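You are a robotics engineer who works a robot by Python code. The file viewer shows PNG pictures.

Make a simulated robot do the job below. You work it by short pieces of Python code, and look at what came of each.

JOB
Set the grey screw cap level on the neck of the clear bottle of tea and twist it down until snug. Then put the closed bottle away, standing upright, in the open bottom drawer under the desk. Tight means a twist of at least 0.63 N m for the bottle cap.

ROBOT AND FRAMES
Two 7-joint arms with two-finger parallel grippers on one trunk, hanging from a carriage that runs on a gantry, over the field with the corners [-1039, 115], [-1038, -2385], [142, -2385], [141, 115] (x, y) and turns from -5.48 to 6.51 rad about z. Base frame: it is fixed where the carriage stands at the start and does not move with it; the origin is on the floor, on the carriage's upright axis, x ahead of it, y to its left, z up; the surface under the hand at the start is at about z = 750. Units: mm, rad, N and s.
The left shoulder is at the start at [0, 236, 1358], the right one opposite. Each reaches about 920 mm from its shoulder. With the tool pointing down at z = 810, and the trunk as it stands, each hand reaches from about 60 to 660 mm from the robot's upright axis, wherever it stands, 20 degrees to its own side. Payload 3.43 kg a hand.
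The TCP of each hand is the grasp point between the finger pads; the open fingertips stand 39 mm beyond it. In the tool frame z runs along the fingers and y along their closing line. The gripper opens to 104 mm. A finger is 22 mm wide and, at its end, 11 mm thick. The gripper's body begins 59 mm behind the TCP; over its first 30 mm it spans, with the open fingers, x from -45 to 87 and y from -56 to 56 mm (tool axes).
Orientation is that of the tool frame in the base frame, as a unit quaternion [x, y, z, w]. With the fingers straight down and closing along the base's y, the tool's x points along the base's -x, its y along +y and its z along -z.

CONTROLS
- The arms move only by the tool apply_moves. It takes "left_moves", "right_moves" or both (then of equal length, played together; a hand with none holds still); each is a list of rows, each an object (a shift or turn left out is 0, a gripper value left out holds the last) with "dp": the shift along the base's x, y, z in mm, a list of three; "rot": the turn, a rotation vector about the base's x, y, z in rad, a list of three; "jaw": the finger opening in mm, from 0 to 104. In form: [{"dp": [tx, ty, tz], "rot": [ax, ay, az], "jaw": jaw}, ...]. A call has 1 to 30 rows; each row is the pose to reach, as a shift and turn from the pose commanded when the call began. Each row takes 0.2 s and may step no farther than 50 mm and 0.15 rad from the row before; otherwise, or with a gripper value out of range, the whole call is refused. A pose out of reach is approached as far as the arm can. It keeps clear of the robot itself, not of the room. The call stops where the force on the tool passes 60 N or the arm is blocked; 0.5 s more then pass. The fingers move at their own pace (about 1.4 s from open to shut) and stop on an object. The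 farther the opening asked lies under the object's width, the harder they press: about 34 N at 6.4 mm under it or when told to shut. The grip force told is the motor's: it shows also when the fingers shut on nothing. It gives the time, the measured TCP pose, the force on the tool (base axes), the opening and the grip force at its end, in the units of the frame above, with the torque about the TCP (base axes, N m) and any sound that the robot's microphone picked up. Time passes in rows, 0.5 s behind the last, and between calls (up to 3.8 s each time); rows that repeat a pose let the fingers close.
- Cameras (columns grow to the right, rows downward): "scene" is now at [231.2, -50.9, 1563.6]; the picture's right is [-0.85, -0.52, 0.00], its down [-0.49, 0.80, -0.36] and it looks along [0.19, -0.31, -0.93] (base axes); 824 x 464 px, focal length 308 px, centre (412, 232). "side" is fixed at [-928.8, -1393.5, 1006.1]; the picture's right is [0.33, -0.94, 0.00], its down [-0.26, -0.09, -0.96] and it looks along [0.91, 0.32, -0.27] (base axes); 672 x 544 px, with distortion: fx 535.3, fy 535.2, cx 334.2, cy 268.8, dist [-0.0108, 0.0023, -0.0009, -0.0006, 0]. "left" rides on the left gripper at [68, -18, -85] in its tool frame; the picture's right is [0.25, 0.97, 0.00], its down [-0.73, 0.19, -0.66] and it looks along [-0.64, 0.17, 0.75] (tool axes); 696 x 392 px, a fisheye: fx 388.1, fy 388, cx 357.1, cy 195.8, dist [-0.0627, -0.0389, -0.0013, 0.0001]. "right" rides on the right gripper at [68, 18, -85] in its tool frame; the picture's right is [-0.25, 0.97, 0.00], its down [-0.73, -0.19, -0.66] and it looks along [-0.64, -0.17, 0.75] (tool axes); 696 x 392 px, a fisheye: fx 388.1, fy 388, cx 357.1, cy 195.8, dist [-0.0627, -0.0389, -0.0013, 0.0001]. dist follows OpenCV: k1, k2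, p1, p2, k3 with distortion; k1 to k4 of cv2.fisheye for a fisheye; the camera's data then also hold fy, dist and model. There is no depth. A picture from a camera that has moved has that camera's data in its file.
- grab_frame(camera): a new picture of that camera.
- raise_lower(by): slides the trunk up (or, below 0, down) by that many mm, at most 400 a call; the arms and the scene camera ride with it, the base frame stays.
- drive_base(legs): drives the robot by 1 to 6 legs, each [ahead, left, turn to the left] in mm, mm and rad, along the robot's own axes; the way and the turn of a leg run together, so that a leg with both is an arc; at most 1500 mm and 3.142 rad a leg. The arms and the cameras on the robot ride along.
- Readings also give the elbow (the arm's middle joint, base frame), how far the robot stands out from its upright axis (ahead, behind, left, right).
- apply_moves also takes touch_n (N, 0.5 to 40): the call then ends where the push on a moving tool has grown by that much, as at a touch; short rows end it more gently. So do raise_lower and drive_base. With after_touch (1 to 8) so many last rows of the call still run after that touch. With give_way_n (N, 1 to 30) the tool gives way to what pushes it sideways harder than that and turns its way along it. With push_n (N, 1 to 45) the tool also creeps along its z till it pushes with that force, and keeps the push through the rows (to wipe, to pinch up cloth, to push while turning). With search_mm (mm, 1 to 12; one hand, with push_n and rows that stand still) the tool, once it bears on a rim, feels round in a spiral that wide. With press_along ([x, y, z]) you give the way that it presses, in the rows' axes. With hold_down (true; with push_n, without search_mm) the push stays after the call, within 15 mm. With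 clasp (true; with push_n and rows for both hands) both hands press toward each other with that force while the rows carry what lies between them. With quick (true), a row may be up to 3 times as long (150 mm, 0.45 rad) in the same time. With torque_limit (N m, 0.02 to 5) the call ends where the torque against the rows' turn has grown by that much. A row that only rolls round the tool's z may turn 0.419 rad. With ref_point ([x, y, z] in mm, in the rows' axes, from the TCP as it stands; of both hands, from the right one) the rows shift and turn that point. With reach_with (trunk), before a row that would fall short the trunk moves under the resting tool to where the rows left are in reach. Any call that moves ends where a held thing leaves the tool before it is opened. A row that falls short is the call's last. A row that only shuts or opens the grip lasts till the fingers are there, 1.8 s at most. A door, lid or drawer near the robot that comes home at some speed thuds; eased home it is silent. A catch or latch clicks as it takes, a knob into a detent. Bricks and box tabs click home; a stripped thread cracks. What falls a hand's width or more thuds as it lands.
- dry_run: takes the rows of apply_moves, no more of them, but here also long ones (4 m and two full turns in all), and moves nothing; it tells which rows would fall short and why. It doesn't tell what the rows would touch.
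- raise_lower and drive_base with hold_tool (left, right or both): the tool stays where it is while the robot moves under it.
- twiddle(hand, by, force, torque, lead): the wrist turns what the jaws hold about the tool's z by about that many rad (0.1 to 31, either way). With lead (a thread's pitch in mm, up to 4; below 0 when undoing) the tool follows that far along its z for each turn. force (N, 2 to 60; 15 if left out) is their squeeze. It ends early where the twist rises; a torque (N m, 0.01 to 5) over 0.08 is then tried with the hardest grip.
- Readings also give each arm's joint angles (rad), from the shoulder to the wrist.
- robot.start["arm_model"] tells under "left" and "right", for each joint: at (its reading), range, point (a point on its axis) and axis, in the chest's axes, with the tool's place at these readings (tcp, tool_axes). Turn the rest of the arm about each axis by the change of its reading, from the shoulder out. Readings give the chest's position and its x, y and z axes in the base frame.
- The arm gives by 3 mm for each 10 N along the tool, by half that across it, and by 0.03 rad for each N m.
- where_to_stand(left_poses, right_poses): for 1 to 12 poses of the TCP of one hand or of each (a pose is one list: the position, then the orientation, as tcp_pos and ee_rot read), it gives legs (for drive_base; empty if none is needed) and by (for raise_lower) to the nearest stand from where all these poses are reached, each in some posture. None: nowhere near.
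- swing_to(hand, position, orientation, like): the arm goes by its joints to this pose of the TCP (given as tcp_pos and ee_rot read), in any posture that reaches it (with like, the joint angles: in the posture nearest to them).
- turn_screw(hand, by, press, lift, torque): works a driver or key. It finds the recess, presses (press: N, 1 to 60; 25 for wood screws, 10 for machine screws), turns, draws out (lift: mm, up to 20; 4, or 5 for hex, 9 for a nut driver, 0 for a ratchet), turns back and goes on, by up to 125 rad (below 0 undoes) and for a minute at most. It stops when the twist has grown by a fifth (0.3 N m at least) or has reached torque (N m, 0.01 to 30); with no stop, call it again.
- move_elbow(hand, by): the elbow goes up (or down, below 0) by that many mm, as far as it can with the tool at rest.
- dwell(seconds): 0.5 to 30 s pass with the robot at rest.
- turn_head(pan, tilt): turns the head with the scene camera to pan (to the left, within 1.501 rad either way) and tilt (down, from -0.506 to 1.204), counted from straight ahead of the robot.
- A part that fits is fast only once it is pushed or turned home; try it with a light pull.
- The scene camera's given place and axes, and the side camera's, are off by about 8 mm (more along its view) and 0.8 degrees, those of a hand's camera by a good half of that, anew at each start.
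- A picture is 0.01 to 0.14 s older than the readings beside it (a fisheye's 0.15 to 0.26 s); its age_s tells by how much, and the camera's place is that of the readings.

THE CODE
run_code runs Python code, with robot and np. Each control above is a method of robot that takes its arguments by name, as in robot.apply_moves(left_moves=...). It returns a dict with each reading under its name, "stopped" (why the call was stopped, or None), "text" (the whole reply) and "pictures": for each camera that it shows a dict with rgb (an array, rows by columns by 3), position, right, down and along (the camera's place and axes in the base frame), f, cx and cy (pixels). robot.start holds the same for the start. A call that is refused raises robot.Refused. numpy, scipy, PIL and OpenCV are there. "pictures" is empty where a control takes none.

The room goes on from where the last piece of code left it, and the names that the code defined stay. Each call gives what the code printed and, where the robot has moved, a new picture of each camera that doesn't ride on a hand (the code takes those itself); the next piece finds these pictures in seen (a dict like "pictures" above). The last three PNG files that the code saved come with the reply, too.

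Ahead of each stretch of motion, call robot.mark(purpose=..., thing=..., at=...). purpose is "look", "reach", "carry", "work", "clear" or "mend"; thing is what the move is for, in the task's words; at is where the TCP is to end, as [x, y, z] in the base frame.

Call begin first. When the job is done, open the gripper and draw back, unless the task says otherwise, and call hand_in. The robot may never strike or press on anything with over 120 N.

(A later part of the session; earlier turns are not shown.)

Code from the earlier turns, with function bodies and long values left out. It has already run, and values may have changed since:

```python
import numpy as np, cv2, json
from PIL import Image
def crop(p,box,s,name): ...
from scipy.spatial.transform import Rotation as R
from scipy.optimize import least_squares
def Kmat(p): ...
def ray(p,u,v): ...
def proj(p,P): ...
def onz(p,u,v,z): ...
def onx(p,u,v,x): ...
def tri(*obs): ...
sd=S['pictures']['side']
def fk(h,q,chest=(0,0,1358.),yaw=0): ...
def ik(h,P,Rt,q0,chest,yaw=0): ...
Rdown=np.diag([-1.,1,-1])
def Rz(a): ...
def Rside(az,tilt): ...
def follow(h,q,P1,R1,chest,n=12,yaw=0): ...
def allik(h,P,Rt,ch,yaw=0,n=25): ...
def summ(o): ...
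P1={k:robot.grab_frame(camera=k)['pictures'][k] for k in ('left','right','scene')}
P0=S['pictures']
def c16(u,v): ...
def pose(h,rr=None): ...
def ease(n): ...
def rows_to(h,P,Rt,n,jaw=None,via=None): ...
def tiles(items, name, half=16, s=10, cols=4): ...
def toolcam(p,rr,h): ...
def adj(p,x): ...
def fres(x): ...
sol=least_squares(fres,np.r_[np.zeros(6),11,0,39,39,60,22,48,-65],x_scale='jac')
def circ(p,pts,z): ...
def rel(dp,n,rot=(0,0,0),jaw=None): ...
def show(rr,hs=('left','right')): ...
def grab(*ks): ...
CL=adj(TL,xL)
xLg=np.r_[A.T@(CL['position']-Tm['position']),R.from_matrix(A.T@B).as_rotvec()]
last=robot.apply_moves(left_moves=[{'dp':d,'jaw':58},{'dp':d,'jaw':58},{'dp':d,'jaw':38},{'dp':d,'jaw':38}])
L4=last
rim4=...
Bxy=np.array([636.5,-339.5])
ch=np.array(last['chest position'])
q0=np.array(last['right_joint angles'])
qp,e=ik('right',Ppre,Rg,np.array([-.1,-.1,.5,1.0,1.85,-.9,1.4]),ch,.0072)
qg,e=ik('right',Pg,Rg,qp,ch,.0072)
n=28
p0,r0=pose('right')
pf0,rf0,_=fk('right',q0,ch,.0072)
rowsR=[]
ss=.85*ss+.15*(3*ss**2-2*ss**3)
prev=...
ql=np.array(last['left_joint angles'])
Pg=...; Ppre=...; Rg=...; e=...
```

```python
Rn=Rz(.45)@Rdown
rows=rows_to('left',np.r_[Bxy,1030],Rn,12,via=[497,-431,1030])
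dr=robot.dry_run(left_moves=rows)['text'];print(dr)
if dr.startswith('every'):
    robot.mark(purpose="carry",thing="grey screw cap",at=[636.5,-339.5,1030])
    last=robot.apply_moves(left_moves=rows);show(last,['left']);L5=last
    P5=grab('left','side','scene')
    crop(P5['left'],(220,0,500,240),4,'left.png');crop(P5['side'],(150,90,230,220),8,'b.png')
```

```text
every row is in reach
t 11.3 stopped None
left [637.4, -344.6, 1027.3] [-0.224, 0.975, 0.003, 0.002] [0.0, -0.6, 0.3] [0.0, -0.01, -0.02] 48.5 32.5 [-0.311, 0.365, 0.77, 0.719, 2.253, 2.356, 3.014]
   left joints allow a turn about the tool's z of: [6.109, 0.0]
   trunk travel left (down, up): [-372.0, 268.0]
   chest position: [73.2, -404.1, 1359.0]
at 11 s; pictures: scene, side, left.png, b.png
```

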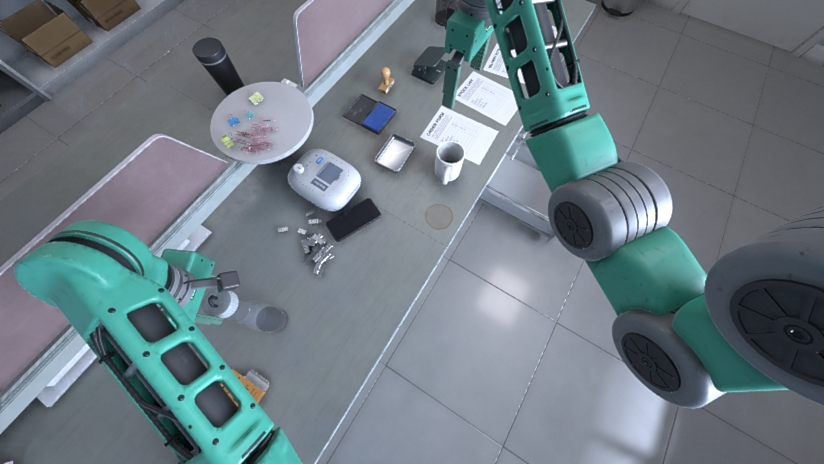

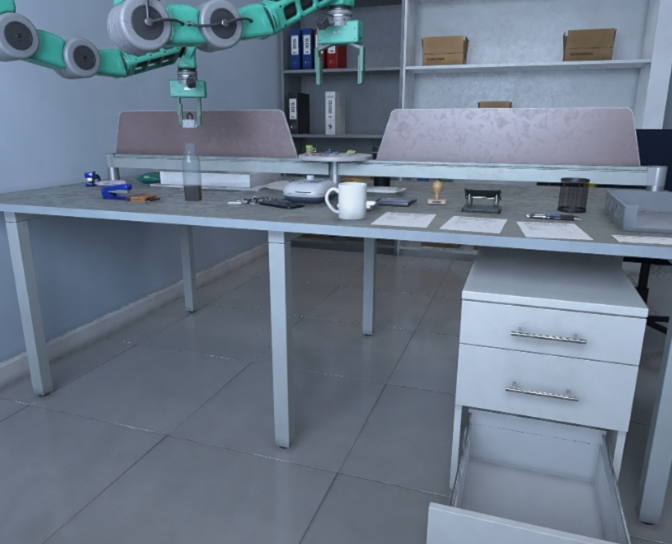

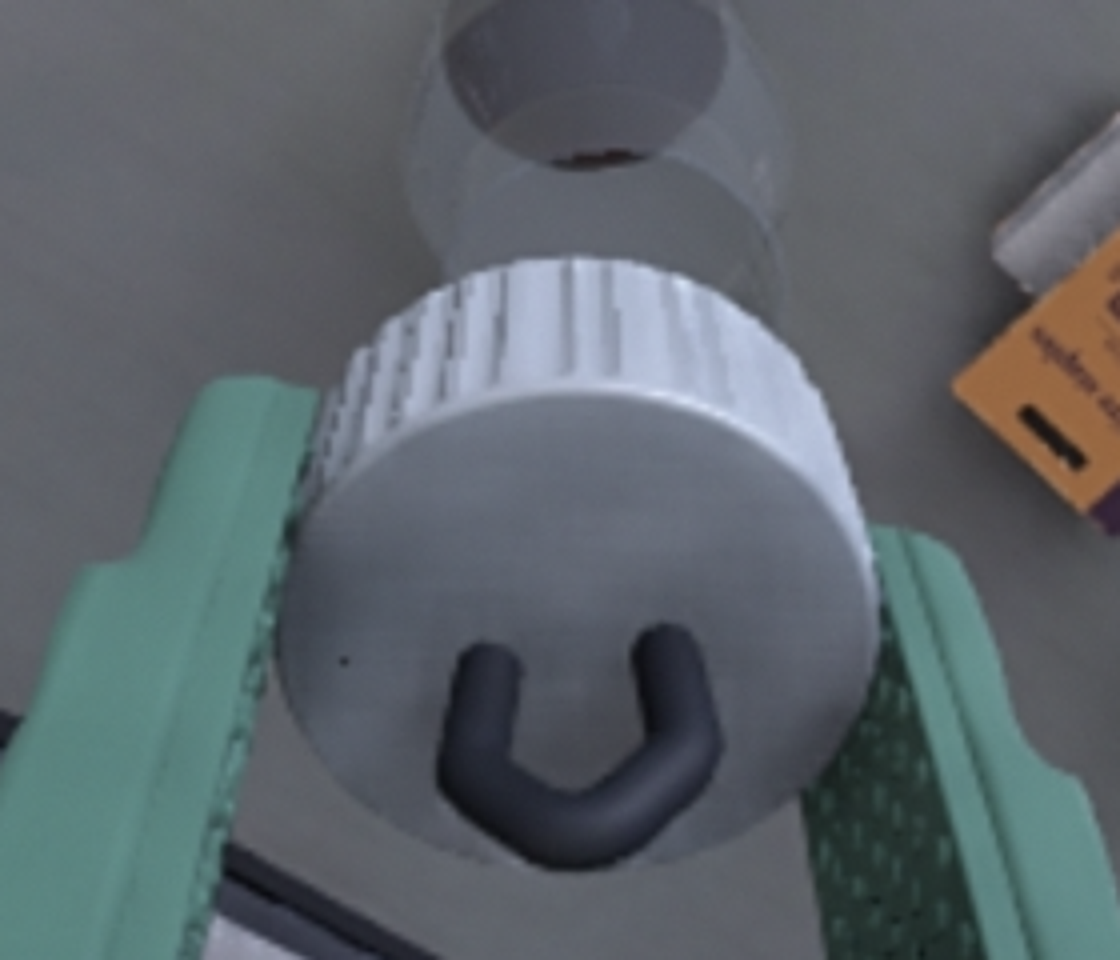

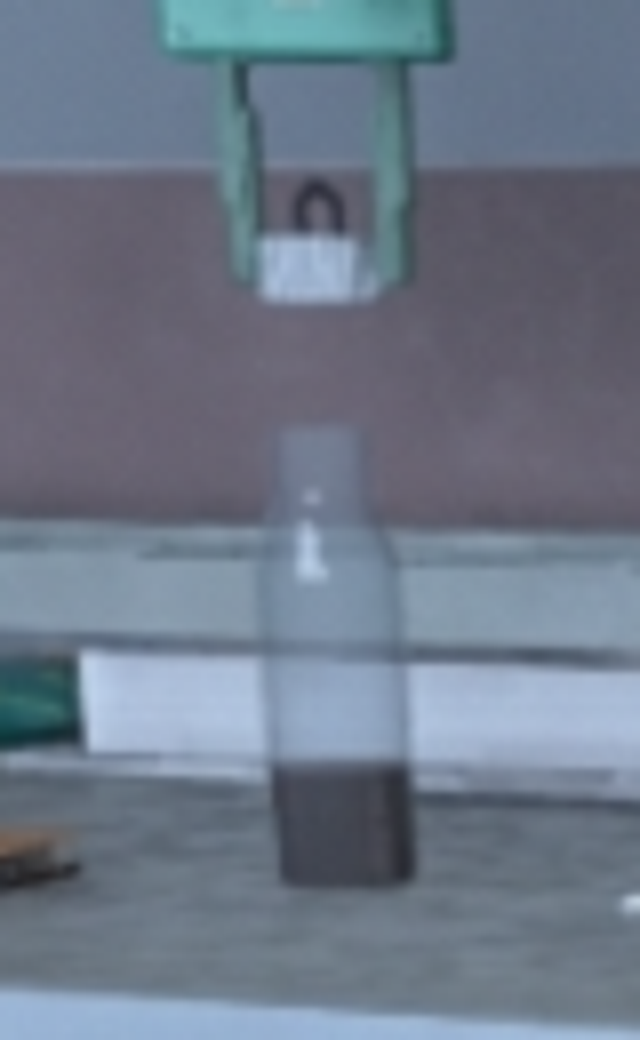

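```python
Rg=Rside(np.radians(27),np.radians(36));Pg=np.r_[Bxy,822]-6*Rg[:,2]
robot.mark(purpose="reach",thing="clear bottle of tea",at=Pg.tolist())
last=robot.raise_lower(by=-205,hold_tool='left');show(last);L6=last
P6=grab('left','side','scene','right')
def cropc(p,box,s,name,lo=None,hi=None):
    a=np.array(Image.fromarray(np.array(p['rgb']).astype(np.uint8)).crop(box).resize((int((box[2]-box[0])*s),int((box[3]-box[1])*s)),Image.BICUBIC)).astype(float)
    l,h=np.percentile(a,[2,90]);lo=l if lo is None else lo;hi=h if hi is None else hi
    Image.fromarray(np.clip((a-lo)/(hi-lo)*255,0,255).astype(np.uint8)).save(name)
cropc(P6['left'],(300,0,440,100),8,'left.png',70,140)
```

```text
t 14.8 stopped None
left [636.6, -344.7, 1029.9] [-0.223, 0.975, 0.005, 0.002] [-0.1, 0.6, 0.3] [-0.04, 0.01, -0.02] 48.5 32.5 [-0.312, 0.405, 0.845, 0.705, 2.101, 2.559, 2.861]
right [478.7, -915.8, 1074.6] [-0.003, 1.0, 0.0, 0.0] [0.1, 0.5, 0.2] [-0.03, 0.02, 0.03] 103.8 0.1 [0.607, -0.159, 1.513, 0.705, 1.85, 2.857, 1.243]
   right hand out of reach, approached as far as the arm can: row 1
   trunk travel left (down, up): [-315.0, 325.0]
   chest position: [73.6, -404.5, 1302.5]
at 15 s; pictures: scene, side, left.png
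```

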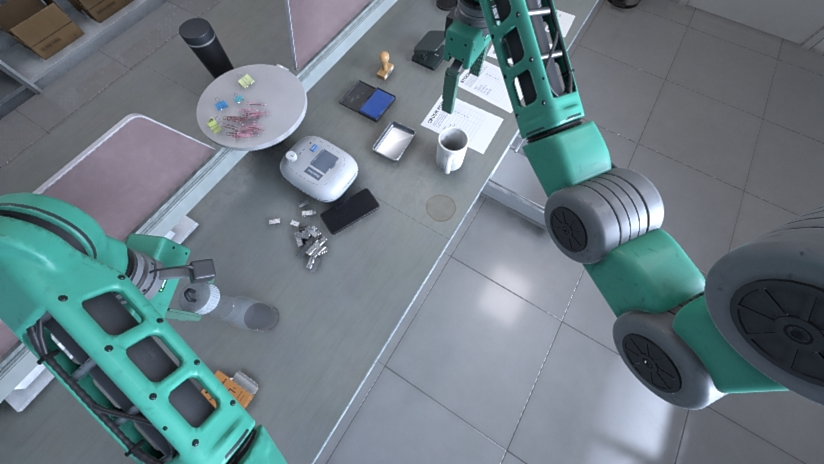

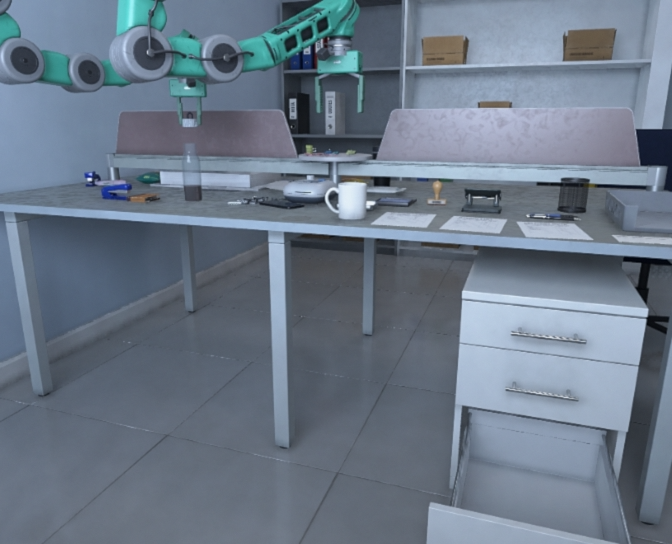

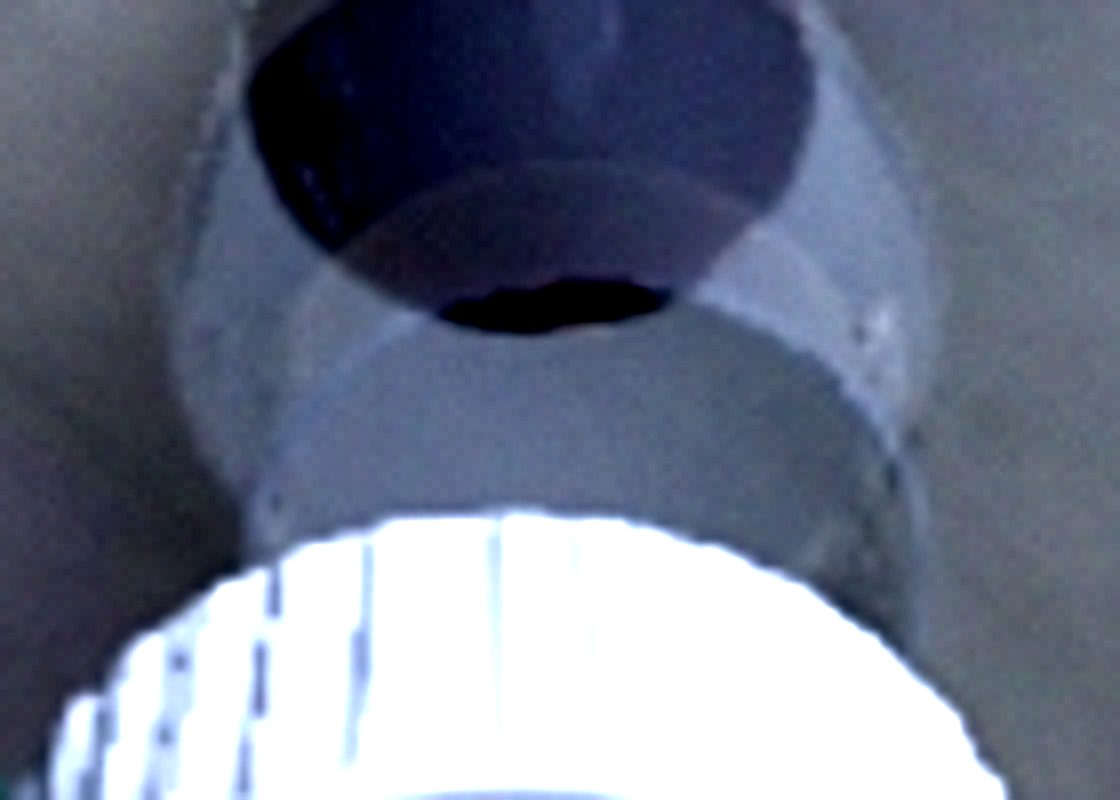

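```python
print(L6['text'])
neck6=[(300+a/8-.5,b/8-.5) for a,b in [(590,276),(440,312),(340,378),(270,470),(700,300),(800,360),(880,440),(915,540),(912,620)]]
for zt in (86,89,92,95): print(circ(CL,neck6,zt),circ(adj(P6['left'],xLg),neck6,1030-zt))
Rm=Rside(np.radians(-2),np.radians(42))
rows=rows_to('right',[520,-645,1030],Rm,10,jaw=90)
print(robot.dry_run(right_moves=rows)['text'])
print(follow('right',np.array(last['right_joint angles']),np.array([520,-645,1030.]),Rm,np.array(last['chest position']),yaw=.0072))
```

```text
t: 14.8
left_tcp_pos: [636.6, -344.7, 1029.9]
left_ee_rot: [-0.223, 0.975, 0.005, 0.002]
left_contact_force: [-0.1, 0.6, 0.3]
left_ft_torque: [-0.04, 0.01, -0.02]
left_width: 48.5
left_grasp_force: 32.5
left_joint angles: [-0.312, 0.405, 0.845, 0.705, 2.101, 2.559, 2.861]
left_elbow: [290.2, -238.4, 1133.1]
right_tcp_pos: [478.7, -915.8, 1074.6]
right_ee_rot: [-0.003, 1.0, 0.0, 0.0]
right_contact_force: [0.1, 0.5, 0.2]
right_ft_torque: [-0.03, 0.02, 0.03]
right_width: 103.8
right_grasp_force: 0.1
right_joint angles: [0.607, -0.159, 1.513, 0.705, 1.85, 2.857, 1.243]
right_elbow: [190.6, -718.7, 1144.3]
right hand out of reach, approached as far as the arm can: row 1
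trunk travel left (down, up): [-315.0, 325.0]
robot x, y, heading: [76.5, -402.7, 0.007]
stands out: [627.0, 102.0, 325.0, 582.0]
chest position: [73.6, -404.5, 1302.5]
chest axes: [[1.0, 0.0072, 0.0], [-0.0072, 1.0, 0.0], [0.0, 0.0, 1.0]]
head pan, tilt: [-1.021, 1.201]
[ 2.38  5.36 86.   40.54  0.18] [ 632.16 -341.28  944.     40.53    0.19]
[ 1.17  5.81 89.   41.24  0.19] [ 633.06 -340.32  941.     41.23    0.19]
[-0.04  6.26 92.   41.94  0.19] [ 633.96 -339.37  938.     41.93    0.19]
[-1.24  6.71 95.   42.64  0.19] [ 634.86 -338.42  935.     42.63    0.2 ]
every row is in reach
(array([ 0.  , -0.62,  0.62,  2.12,  2.67,  1.52,  2.73]), np.float64(0.0034082462928560786))
at 15 s; pictures: scene, side
```

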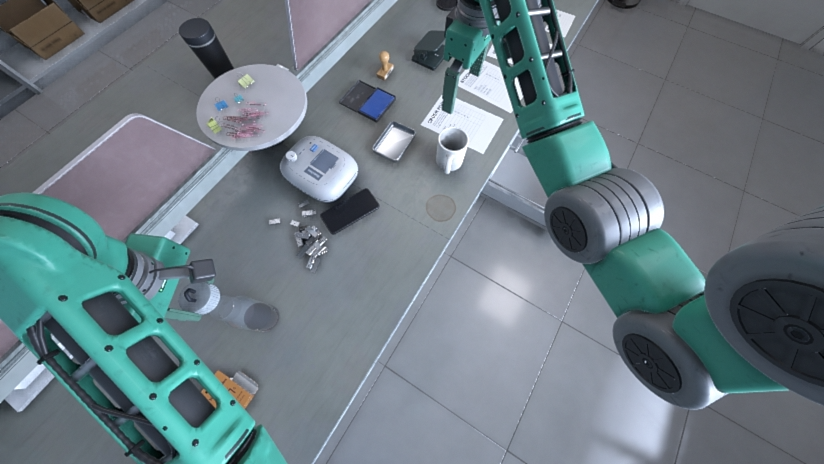

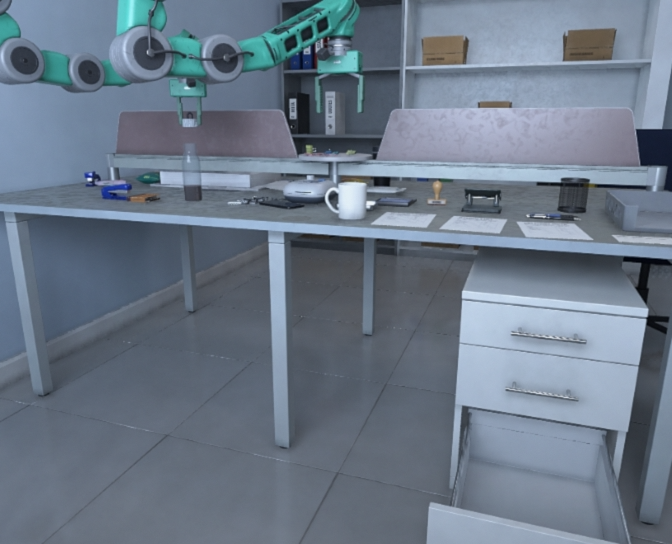

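```python
Rm=Rside(np.radians(3),np.radians(42))
rows=rows_to('right',[525,-620,1040],Rm,10,jaw=88)
dr=robot.dry_run(right_moves=rows)['text'];print(dr)
if dr.startswith('every'):
    robot.mark(purpose="reach",thing="clear bottle of tea",at=Pg.tolist())
    last=robot.apply_moves(right_moves=rows);show(last)
    if last['stopped'] is None and last['right_tcp_pos'][2]>1025:
        last=robot.raise_lower(by=1158-last['chest position'][2],hold_tool='left');show(last)
    L7=last;P7=grab('left','right','side','scene')
    crop(P7['right'],(0,0,696,392),1.6,'right.png')
```

```text
every row is in reach
t 17.4 stopped None
left [636.7, -344.9, 1029.9] [-0.223, 0.975, 0.005, 0.002] [0.1, 0.3, -0.7] [0.01, 0.01, 0.01] 48.5 32.5 [-0.312, 0.407, 0.852, 0.7, 2.094, 2.567, 2.854]
right [524.8, -621.3, 1039.4] [-0.024, 0.912, 0.01, 0.409] [0.3, 0.3, -0.9] [-0.04, 0.0, -0.04] 87.8 0.0 [-0.031, -0.578, 0.632, 2.105, 2.69, 1.569, 2.665]
   right joints allow a turn about the tool's z of: [0.349, -5.76]
   trunk travel left (down, up): [-315.0, 325.0]
   chest position: [73.5, -403.3, 1298.4]
t 22.2 stopped None
left [635.6, -343.7, 1031.2] [-0.223, 0.975, 0.005, 0.002] [-0.8, -0.8, 0.9] [-0.02, 0.0, -0.02] 48.5 32.0 [-0.312, 0.583, 1.155, 0.323, 1.831, 2.866, 2.59]
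right [527.1, -620.5, 899.3] [-0.024, 0.912, 0.01, 0.409] [0.1, -0.2, -0.1] [0.0, -0.01, 0.03] 87.8 0.1 [-0.031, -0.49, 0.463, 2.178, 2.695, 1.557, 2.67]
   trunk travel left (down, up): [-175.0, 465.0]
   chest position: [72.6, -404.0, 1171.9]
at 22 s; pictures: scene, side, right.png
```

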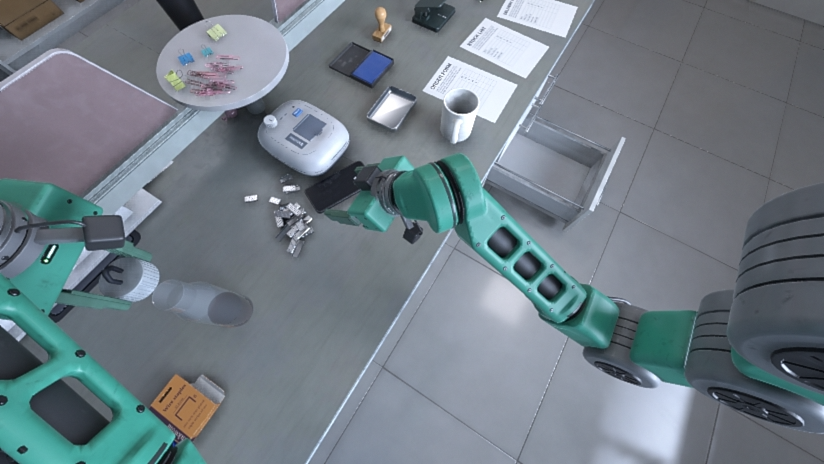

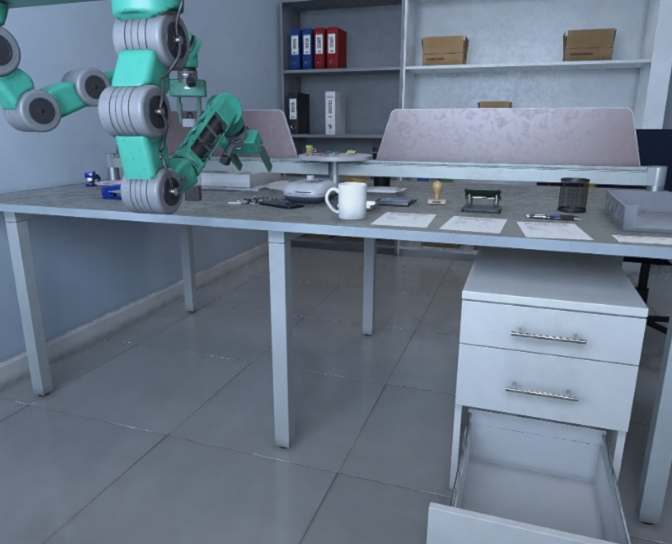

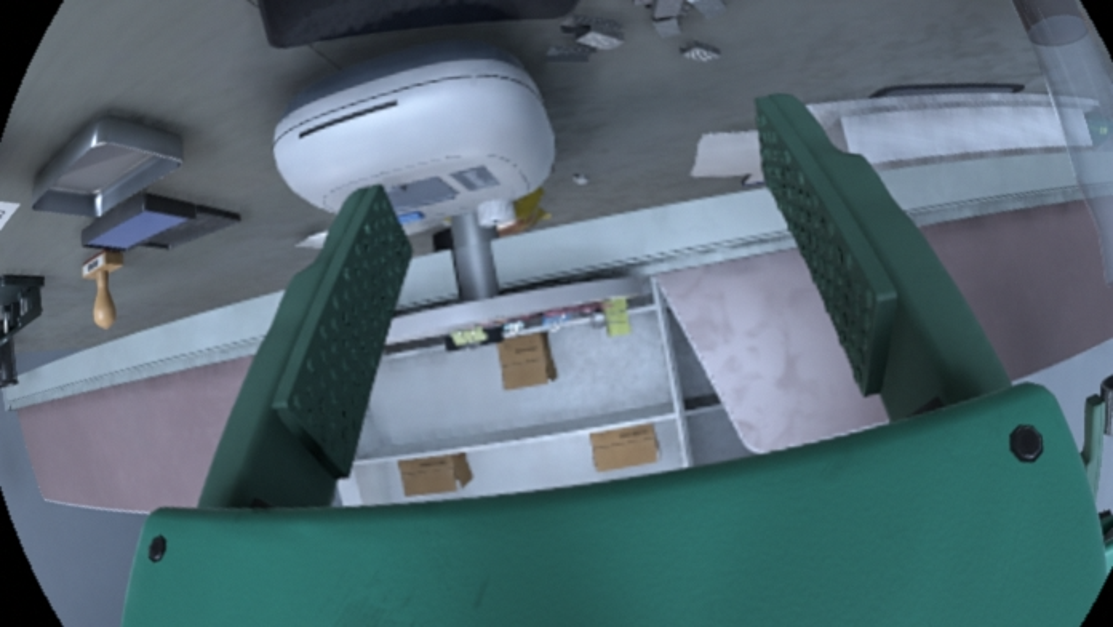

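```python
Bxy=np.array([634.5,-339.5])
az=np.radians(26);Rg=Rside(az,np.radians(37));Pg=np.r_[Bxy,822]-6*Rg[:,2]
Ppre=Pg-np.r_[90*np.cos(az),90*np.sin(az),-20]
rows=rows_to('right',Ppre,Rg,9,via=[505,-430,860]);p0,_=pose('right')
ext=[{'dp':(Ppre+(Pg-Ppre)*s-p0).tolist(),'rot':rows[-1]['rot']} for s in(.33,.66,1)]
dr=robot.dry_run(right_moves=rows+ext)['text'];print(dr)
if dr.startswith('every'):
    robot.mark(purpose="reach",thing="clear bottle of tea",at=Pg.tolist())
    last=robot.apply_moves(right_moves=rows);show(last)
    L8=last;P8=grab('left','right','side','scene')
    crop(P8['right'],(0,0,696,392),1.6,'right.png')
```

```text
every row is in reach
t 24.5 stopped None
left [635.5, -343.6, 1030.7] [-0.223, 0.975, 0.005, 0.002] [-0.8, 0.8, 0.4] [-0.02, 0.0, 0.01] 48.5 32.8 [-0.312, 0.583, 1.154, 0.325, 1.833, 2.864, 2.592]
right [547.6, -380.1, 843.8] [-0.203, 0.873, 0.1, 0.432] [-0.9, 0.1, -0.1] [0.01, -0.01, -0.02] 87.8 0.0 [-0.517, -0.265, 0.353, 1.894, 2.733, 1.251, 2.866]
   right joints allow a turn about the tool's z of: [0.0, -5.934]
   trunk travel left (down, up): [-185.0, 455.0]
   chest position: [72.6, -403.9, 1171.9]
at 24 s; pictures: scene, side, right.png
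```

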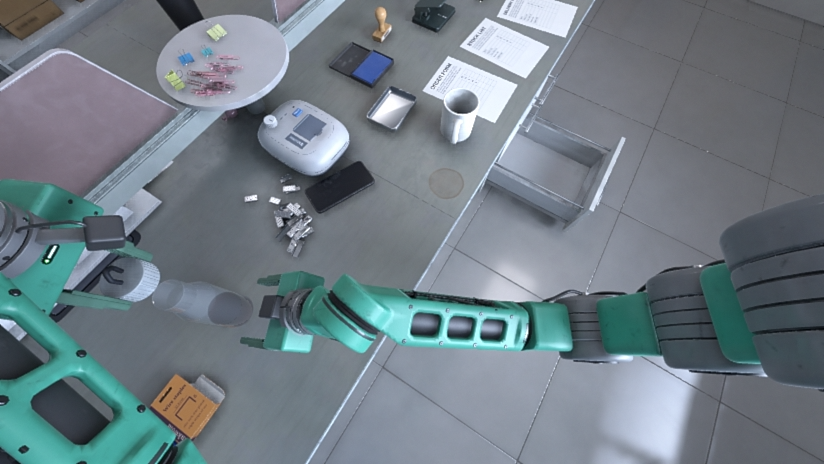

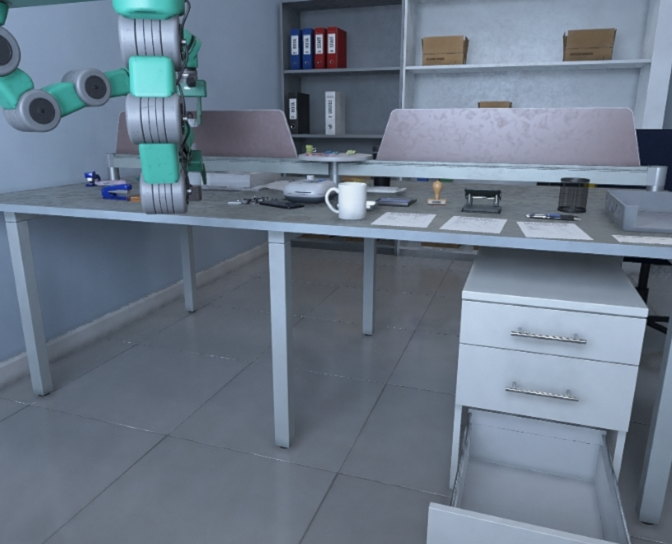

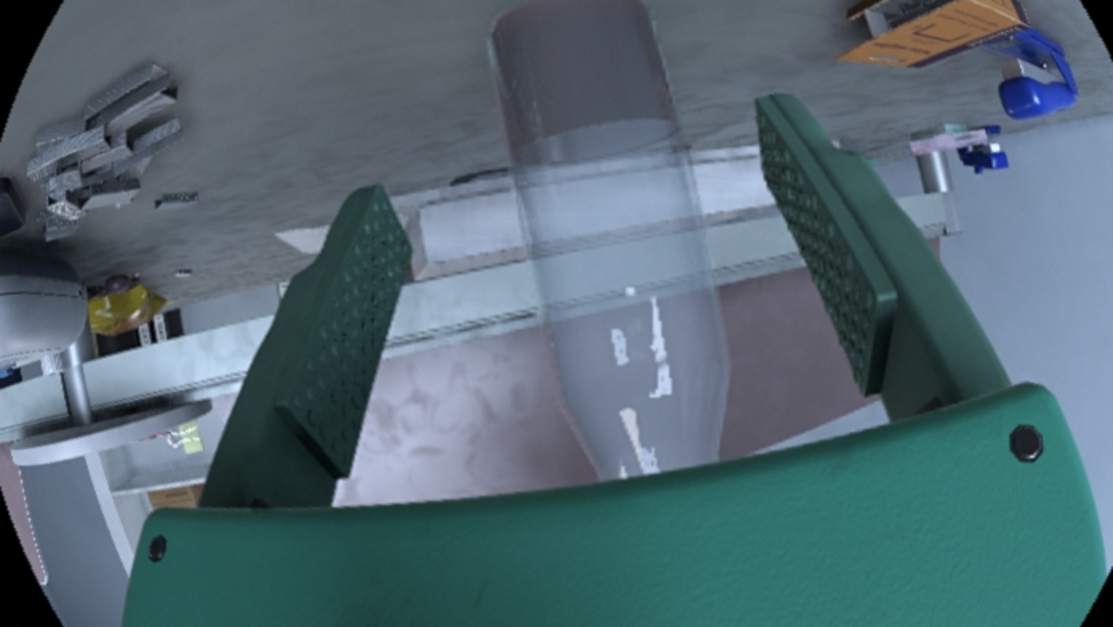

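```python
g104=[c16(*a) for a in [(783,90),(917,275),(903,372),(357,186),(389,250),(261,401),(318,467),(157,548)]]
g88=[c16(*a) for a in [(754,98),(877,296),(866,395),(381,185),(412,254),(287,405),(349,476),(1025,443)]]
tiles([(P0['right'],*a) for a in g104]+[(P8['right'],*a) for a in g88],'a.png')
cropc(P8['right'],(280,0,480,310),3.5,'b.png')
```

```text
at 24 s; pictures: a.png, b.png
```

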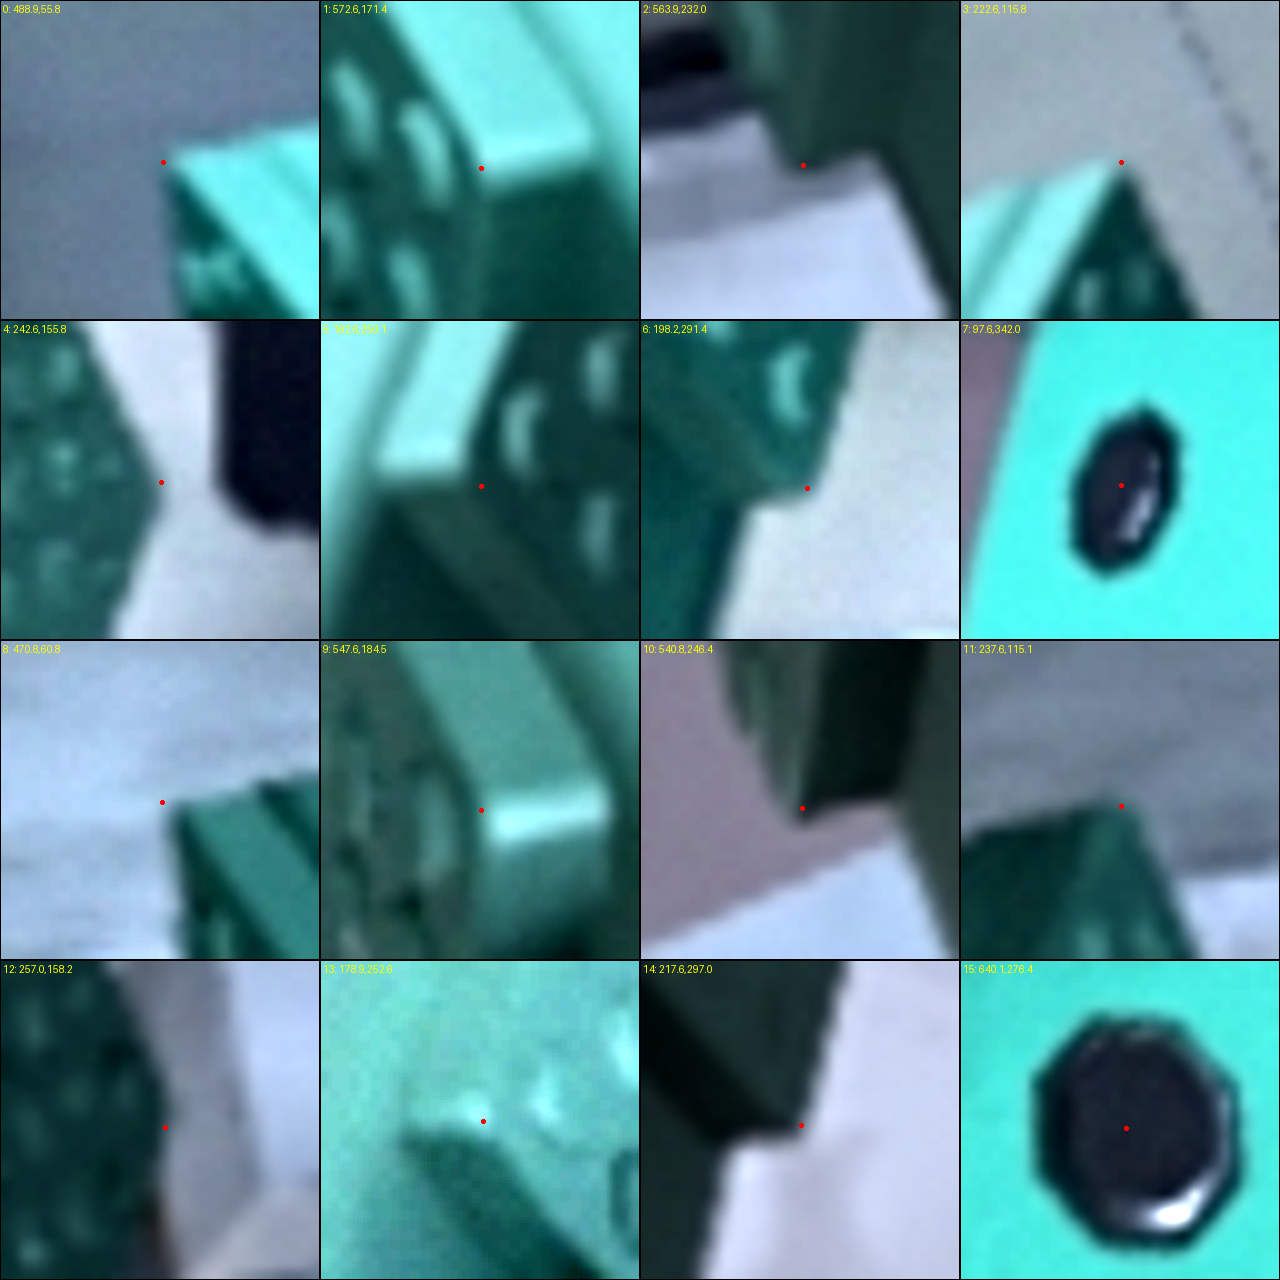

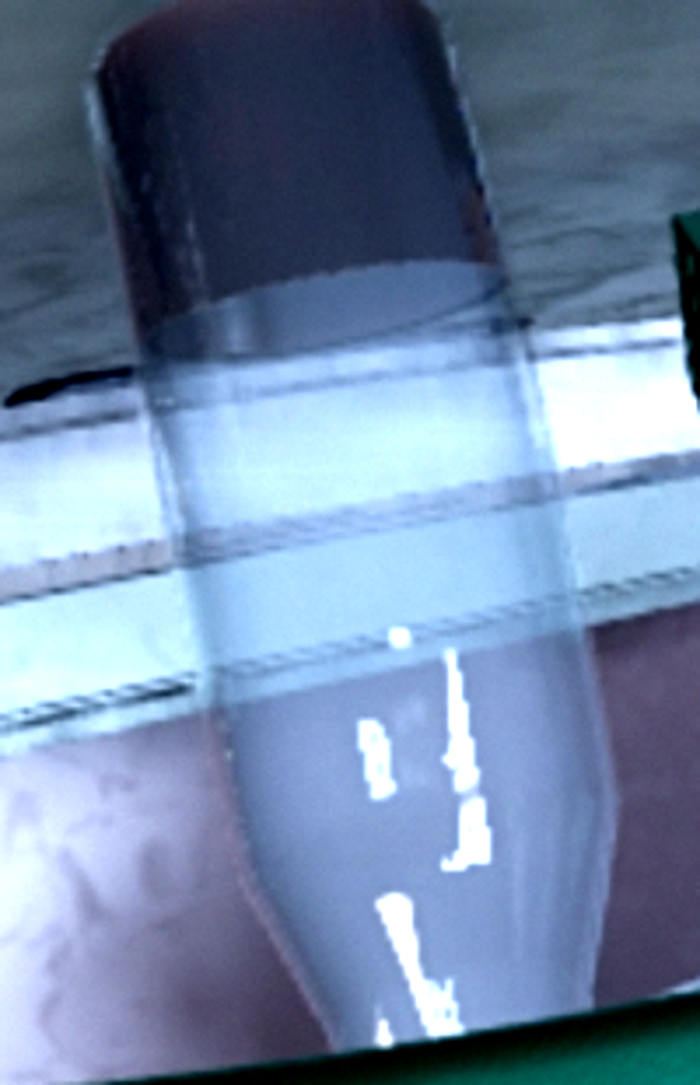

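```python
TR=toolcam(P8['right'],L8,'right');TR['position']=np.array([68,18,-85.])
obsR=[(0,1,1,0,488.9,55.3),(0,1,1,1,572.9,172.4),(0,-1,1,1,563,233.6),(0,1,-1,0,222.8,115),(0,-1,-1,0,243.2,157),(0,1,-1,1,161,249.3),(0,-1,-1,1,198.2,292.3),
(1,1,1,0,471,61),(1,1,1,1,548.2,186.5),(1,-1,1,1,539.8,248.2),(1,1,-1,0,237.9,114),(1,-1,-1,0,257.6,157),(1,1,-1,1,178.7,252.6),(1,-1,-1,1,217.8,298.6)]
def fres2(x):
    c=adj(TR,x[:6]);w,dl,z0,_,L,sx,sy,sz=sol.x[6:14];z1=x[6];res=[]
    for k,a,b,e,u,v in obsR:
        res+=list((proj(c,[a*w,b*((103.9,87.9)[k]/2+dl),(z0,z1)[k]-e*L])[0]-[u,v])/0.8)
    res+=list((proj(c,[[sx,-sy,sz],[sx,sy,sz]])-[[98,342.5],[641.3,276.7]]).ravel()/.5)
    return np.r_[res,x[:3]/3,x[3:6]/.006]
s2=least_squares(fres2,np.r_[np.zeros(6),36],x_scale='jac');print(s2.x[:3],s2.x[3:6]*1000,s2.x[6],s2.fun)
CR=adj(TR,s2.x[:6])
def world(c,rr,h):
    P,Rt=pose(h,rr);q=dict(c);q['position']=P+Rt@c['position']
    for k in('right','down','along'):q[k]=Rt@c[k]
    return q
W=world(CR,L8,'right')
def cyl(W,e1,e2):
    a=[[np.arctan2(*ray(W,u,v)[1][[1,0]]) for u,v in e] for e in (e1,e2)]
    print(np.degrees(a[0]),np.degrees(a[1]));return (np.mean(a[0])+np.mean(a[1]))/2,abs(np.mean(a[0])-np.mean(a[1]))/2
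cv=lambda L:[(280+a/3.5-.5,b/3.5-.5) for a,b in L]
m,hw=cyl(W,cv([(86,100),(130,360),(172,560),(205,730),(230,850)]),cv([(455,50),(520,300),(560,470),(596,650),(618,790)]))
Pr,Rr=pose('right');f=np.array([np.cos(az),np.sin(az)]);l=np.array([-f[1],f[0]])
for D in (56,58,60,62):
    c=W['position'][:2]+D/2/np.sin(hw)*np.array([np.cos(m),np.sin(m)]);print(D,c,(c-Pr[:2])@f,(c-Pr[:2])@l)
print(Rr)
```

```text
[-1.36  3.41 -3.17] [-13.55   7.79  -0.42] 36.54506792897709 [ 0.65  0.16  0.3   0.35 -0.75 -0.41  0.22  1.15 -0.19 -0.99 -0.22 -0.5
  0.79  0.76  0.26  0.16 -0.58  0.78 -0.76 -0.48  0.67  0.1   1.   -1.4
  0.88  1.19  0.37  0.3  -1.6   0.39 -0.03 -0.6  -0.45  1.14 -1.06 -2.26
  1.3  -0.07]
[13.92 13.7  13.8  13.73 13.73] [30.54 30.56 30.65 30.68 30.59]
56 [ 616.6  -342.51] 78.4913696862114 3.5359219066867467
58 [ 622.93 -339.93] 85.31157873108057 3.081763025573488
60 [ 629.26 -337.35] 92.13178777594962 2.627604144460228
62 [ 635.58 -334.77] 98.95199682081889 2.1734452633469195
[[-0.54 -0.44  0.71]
 [-0.27  0.9   0.35]
 [-0.79 -0.   -0.61]]
at 24 s; pictures: none, as the robot has not moved
```

```python
d=np.r_[90*f+2.0*l,-19]
robot.mark(purpose="reach",thing="clear bottle of tea",at=(Pr+d).tolist())
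rows=rel(d,6)
rows[-1]['jaw']=74
rows+=[{'dp':d.tolist(),'jaw':j} for j in (66,50,50)]
last=robot.apply_moves(right_moves=rows);show(last)
L9=last;P9=grab('left','right','side','scene')
crop(P9['right'],(0,0,696,392),1.6,'right.png');cropc(P9['left'],(300,0,440,100),8,'left.png',60,140);cropc(P8['left'],(300,0,440,100),8,'a.png',60,140)
```

```text
t 27.3 stopped None
left [635.5, -343.7, 1030.7] [-0.223, 0.975, 0.005, 0.002] [-0.1, 0.9, -0.7] [-0.03, 0.01, 0.05] 48.5 32.7 [-0.312, 0.583, 1.154, 0.325, 1.833, 2.864, 2.592]
right [627.1, -340.1, 826.4] [-0.202, 0.874, 0.101, 0.431] [1.2, -0.7, 0.6] [0.02, 0.02, -0.03] 60.5 32.8 [-0.503, 0.021, 0.302, 1.58, 2.773, 1.157, 2.889]
   right joints allow a turn about the tool's z of: [0.0, -5.934]
   trunk travel left (down, up): [-185.0, 455.0]
   chest position: [72.6, -404.0, 1171.9]
at 27 s; pictures: scene, side, right.png, left.png, a.png
```

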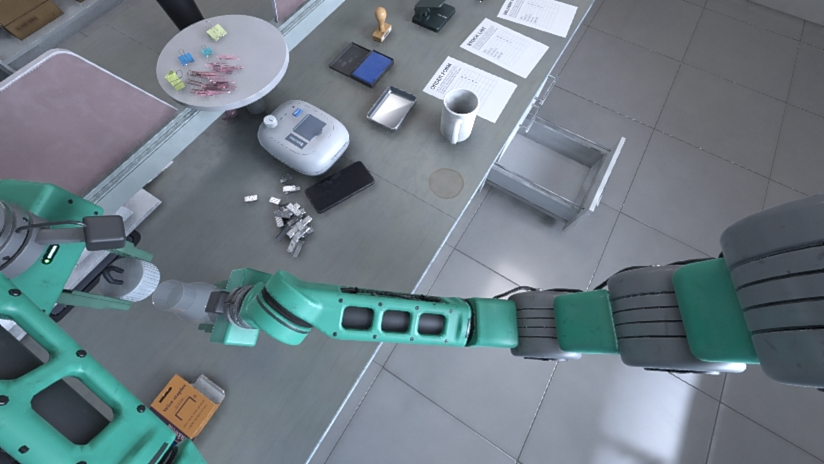

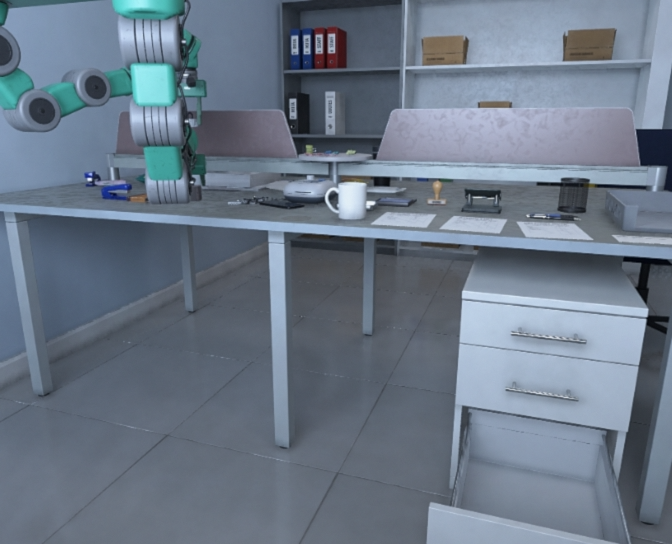

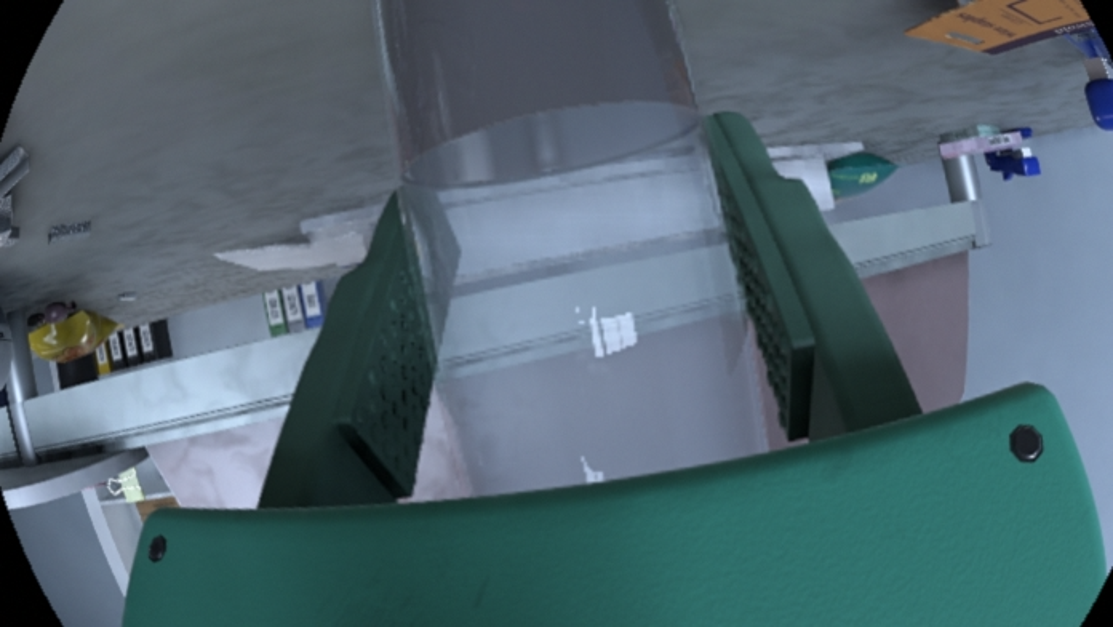

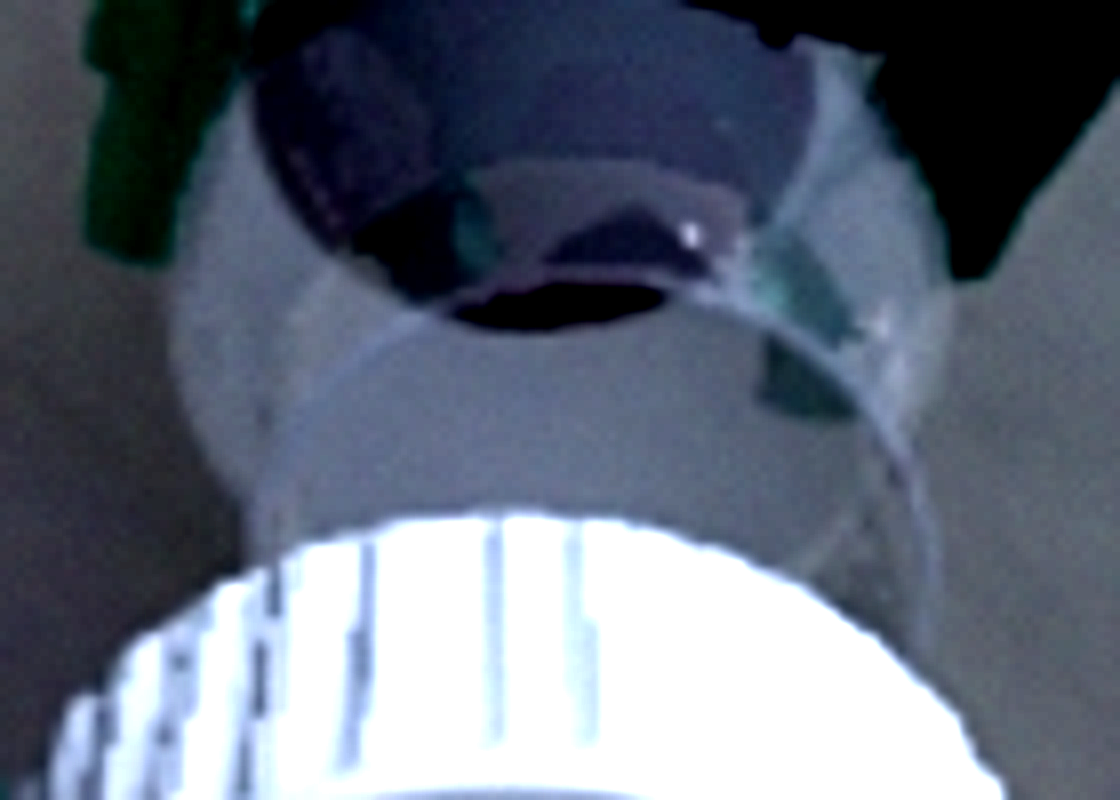

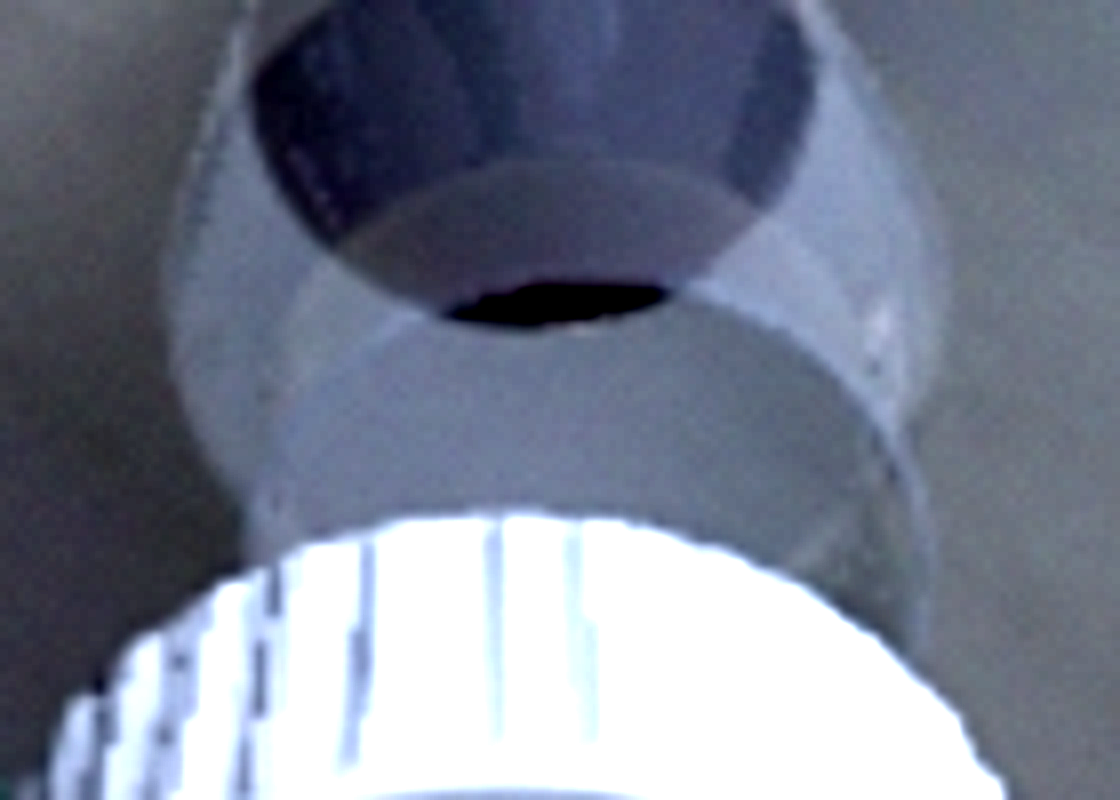

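```python
neck9=[(300+a/8-.5,b/8-.5) for a,b in [(590,272),(440,310),(340,372),(272,470),(700,292),(800,340),(880,422),(928,540),(926,630)]]
nk=circ(CL,neck9,92.5);cp=circ(CL,rim4,12);print(nk,cp)
Pl,Rl=pose('left');acap=pose('left',L4)[1].T@[0,0,-1.]
rv=np.cross(Rl@acap,[0,0,-1.]);print(rv*1000)
Rl2=R.from_rotvec(rv).as_matrix()@Rl
neckW=Pl+Rl@nk[:3];capb=cp[:3]+acap*24.5
tgt=neckW+[0,0,15]-Rl2@capb;print(neckW,tgt,tgt-Pl)
robot.mark(purpose="carry",thing="grey screw cap",at=(tgt-[0,0,25]).tolist())
rv2=(R.from_rotvec([0,0,.12])*R.from_rotvec(rv)).as_rotvec()
last=robot.apply_moves(left_moves=rel(tgt-Pl,5,rot=rv2));show(last)
L10=last;P10=grab('left','right','side','scene')
cropc(P10['left'],(290,20,450,120),7,'left.png',50,150);crop(P10['scene'],(90,235,230,335),8,'a.png')
```

```text
[-0.16  6.81 92.5  42.95  0.11] [ 1.34  0.48 12.   48.94  0.26]
[-15.03   0.84   0.  ]
[ 632.84 -336.51  938.27] [ 634.25 -336.3   989.77] [ -1.25   7.4  -40.93]
t 28.8 stopped None
left [635.3, -336.5, 990.0] [-0.279, 0.96, -0.003, -0.001] [0.5, -0.1, -0.1] [0.0, -0.01, 0.03] 48.5 32.5 [-0.297, 0.482, 1.058, 0.52, 1.866, 2.847, 2.717]
right [627.0, -340.1, 826.4] [-0.202, 0.874, 0.101, 0.431] [-0.2, -0.4, -0.3] [0.02, 0.04, 0.02] 60.5 32.8 [-0.503, 0.021, 0.302, 1.58, 2.773, 1.157, 2.889]
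   left joints allow a turn about the tool's z of: [5.934, -0.175]
   trunk travel left (down, up): [-185.0, 455.0]
   chest position: [72.5, -404.0, 1171.9]
at 29 s; pictures: scene, side, left.png, a.png
```

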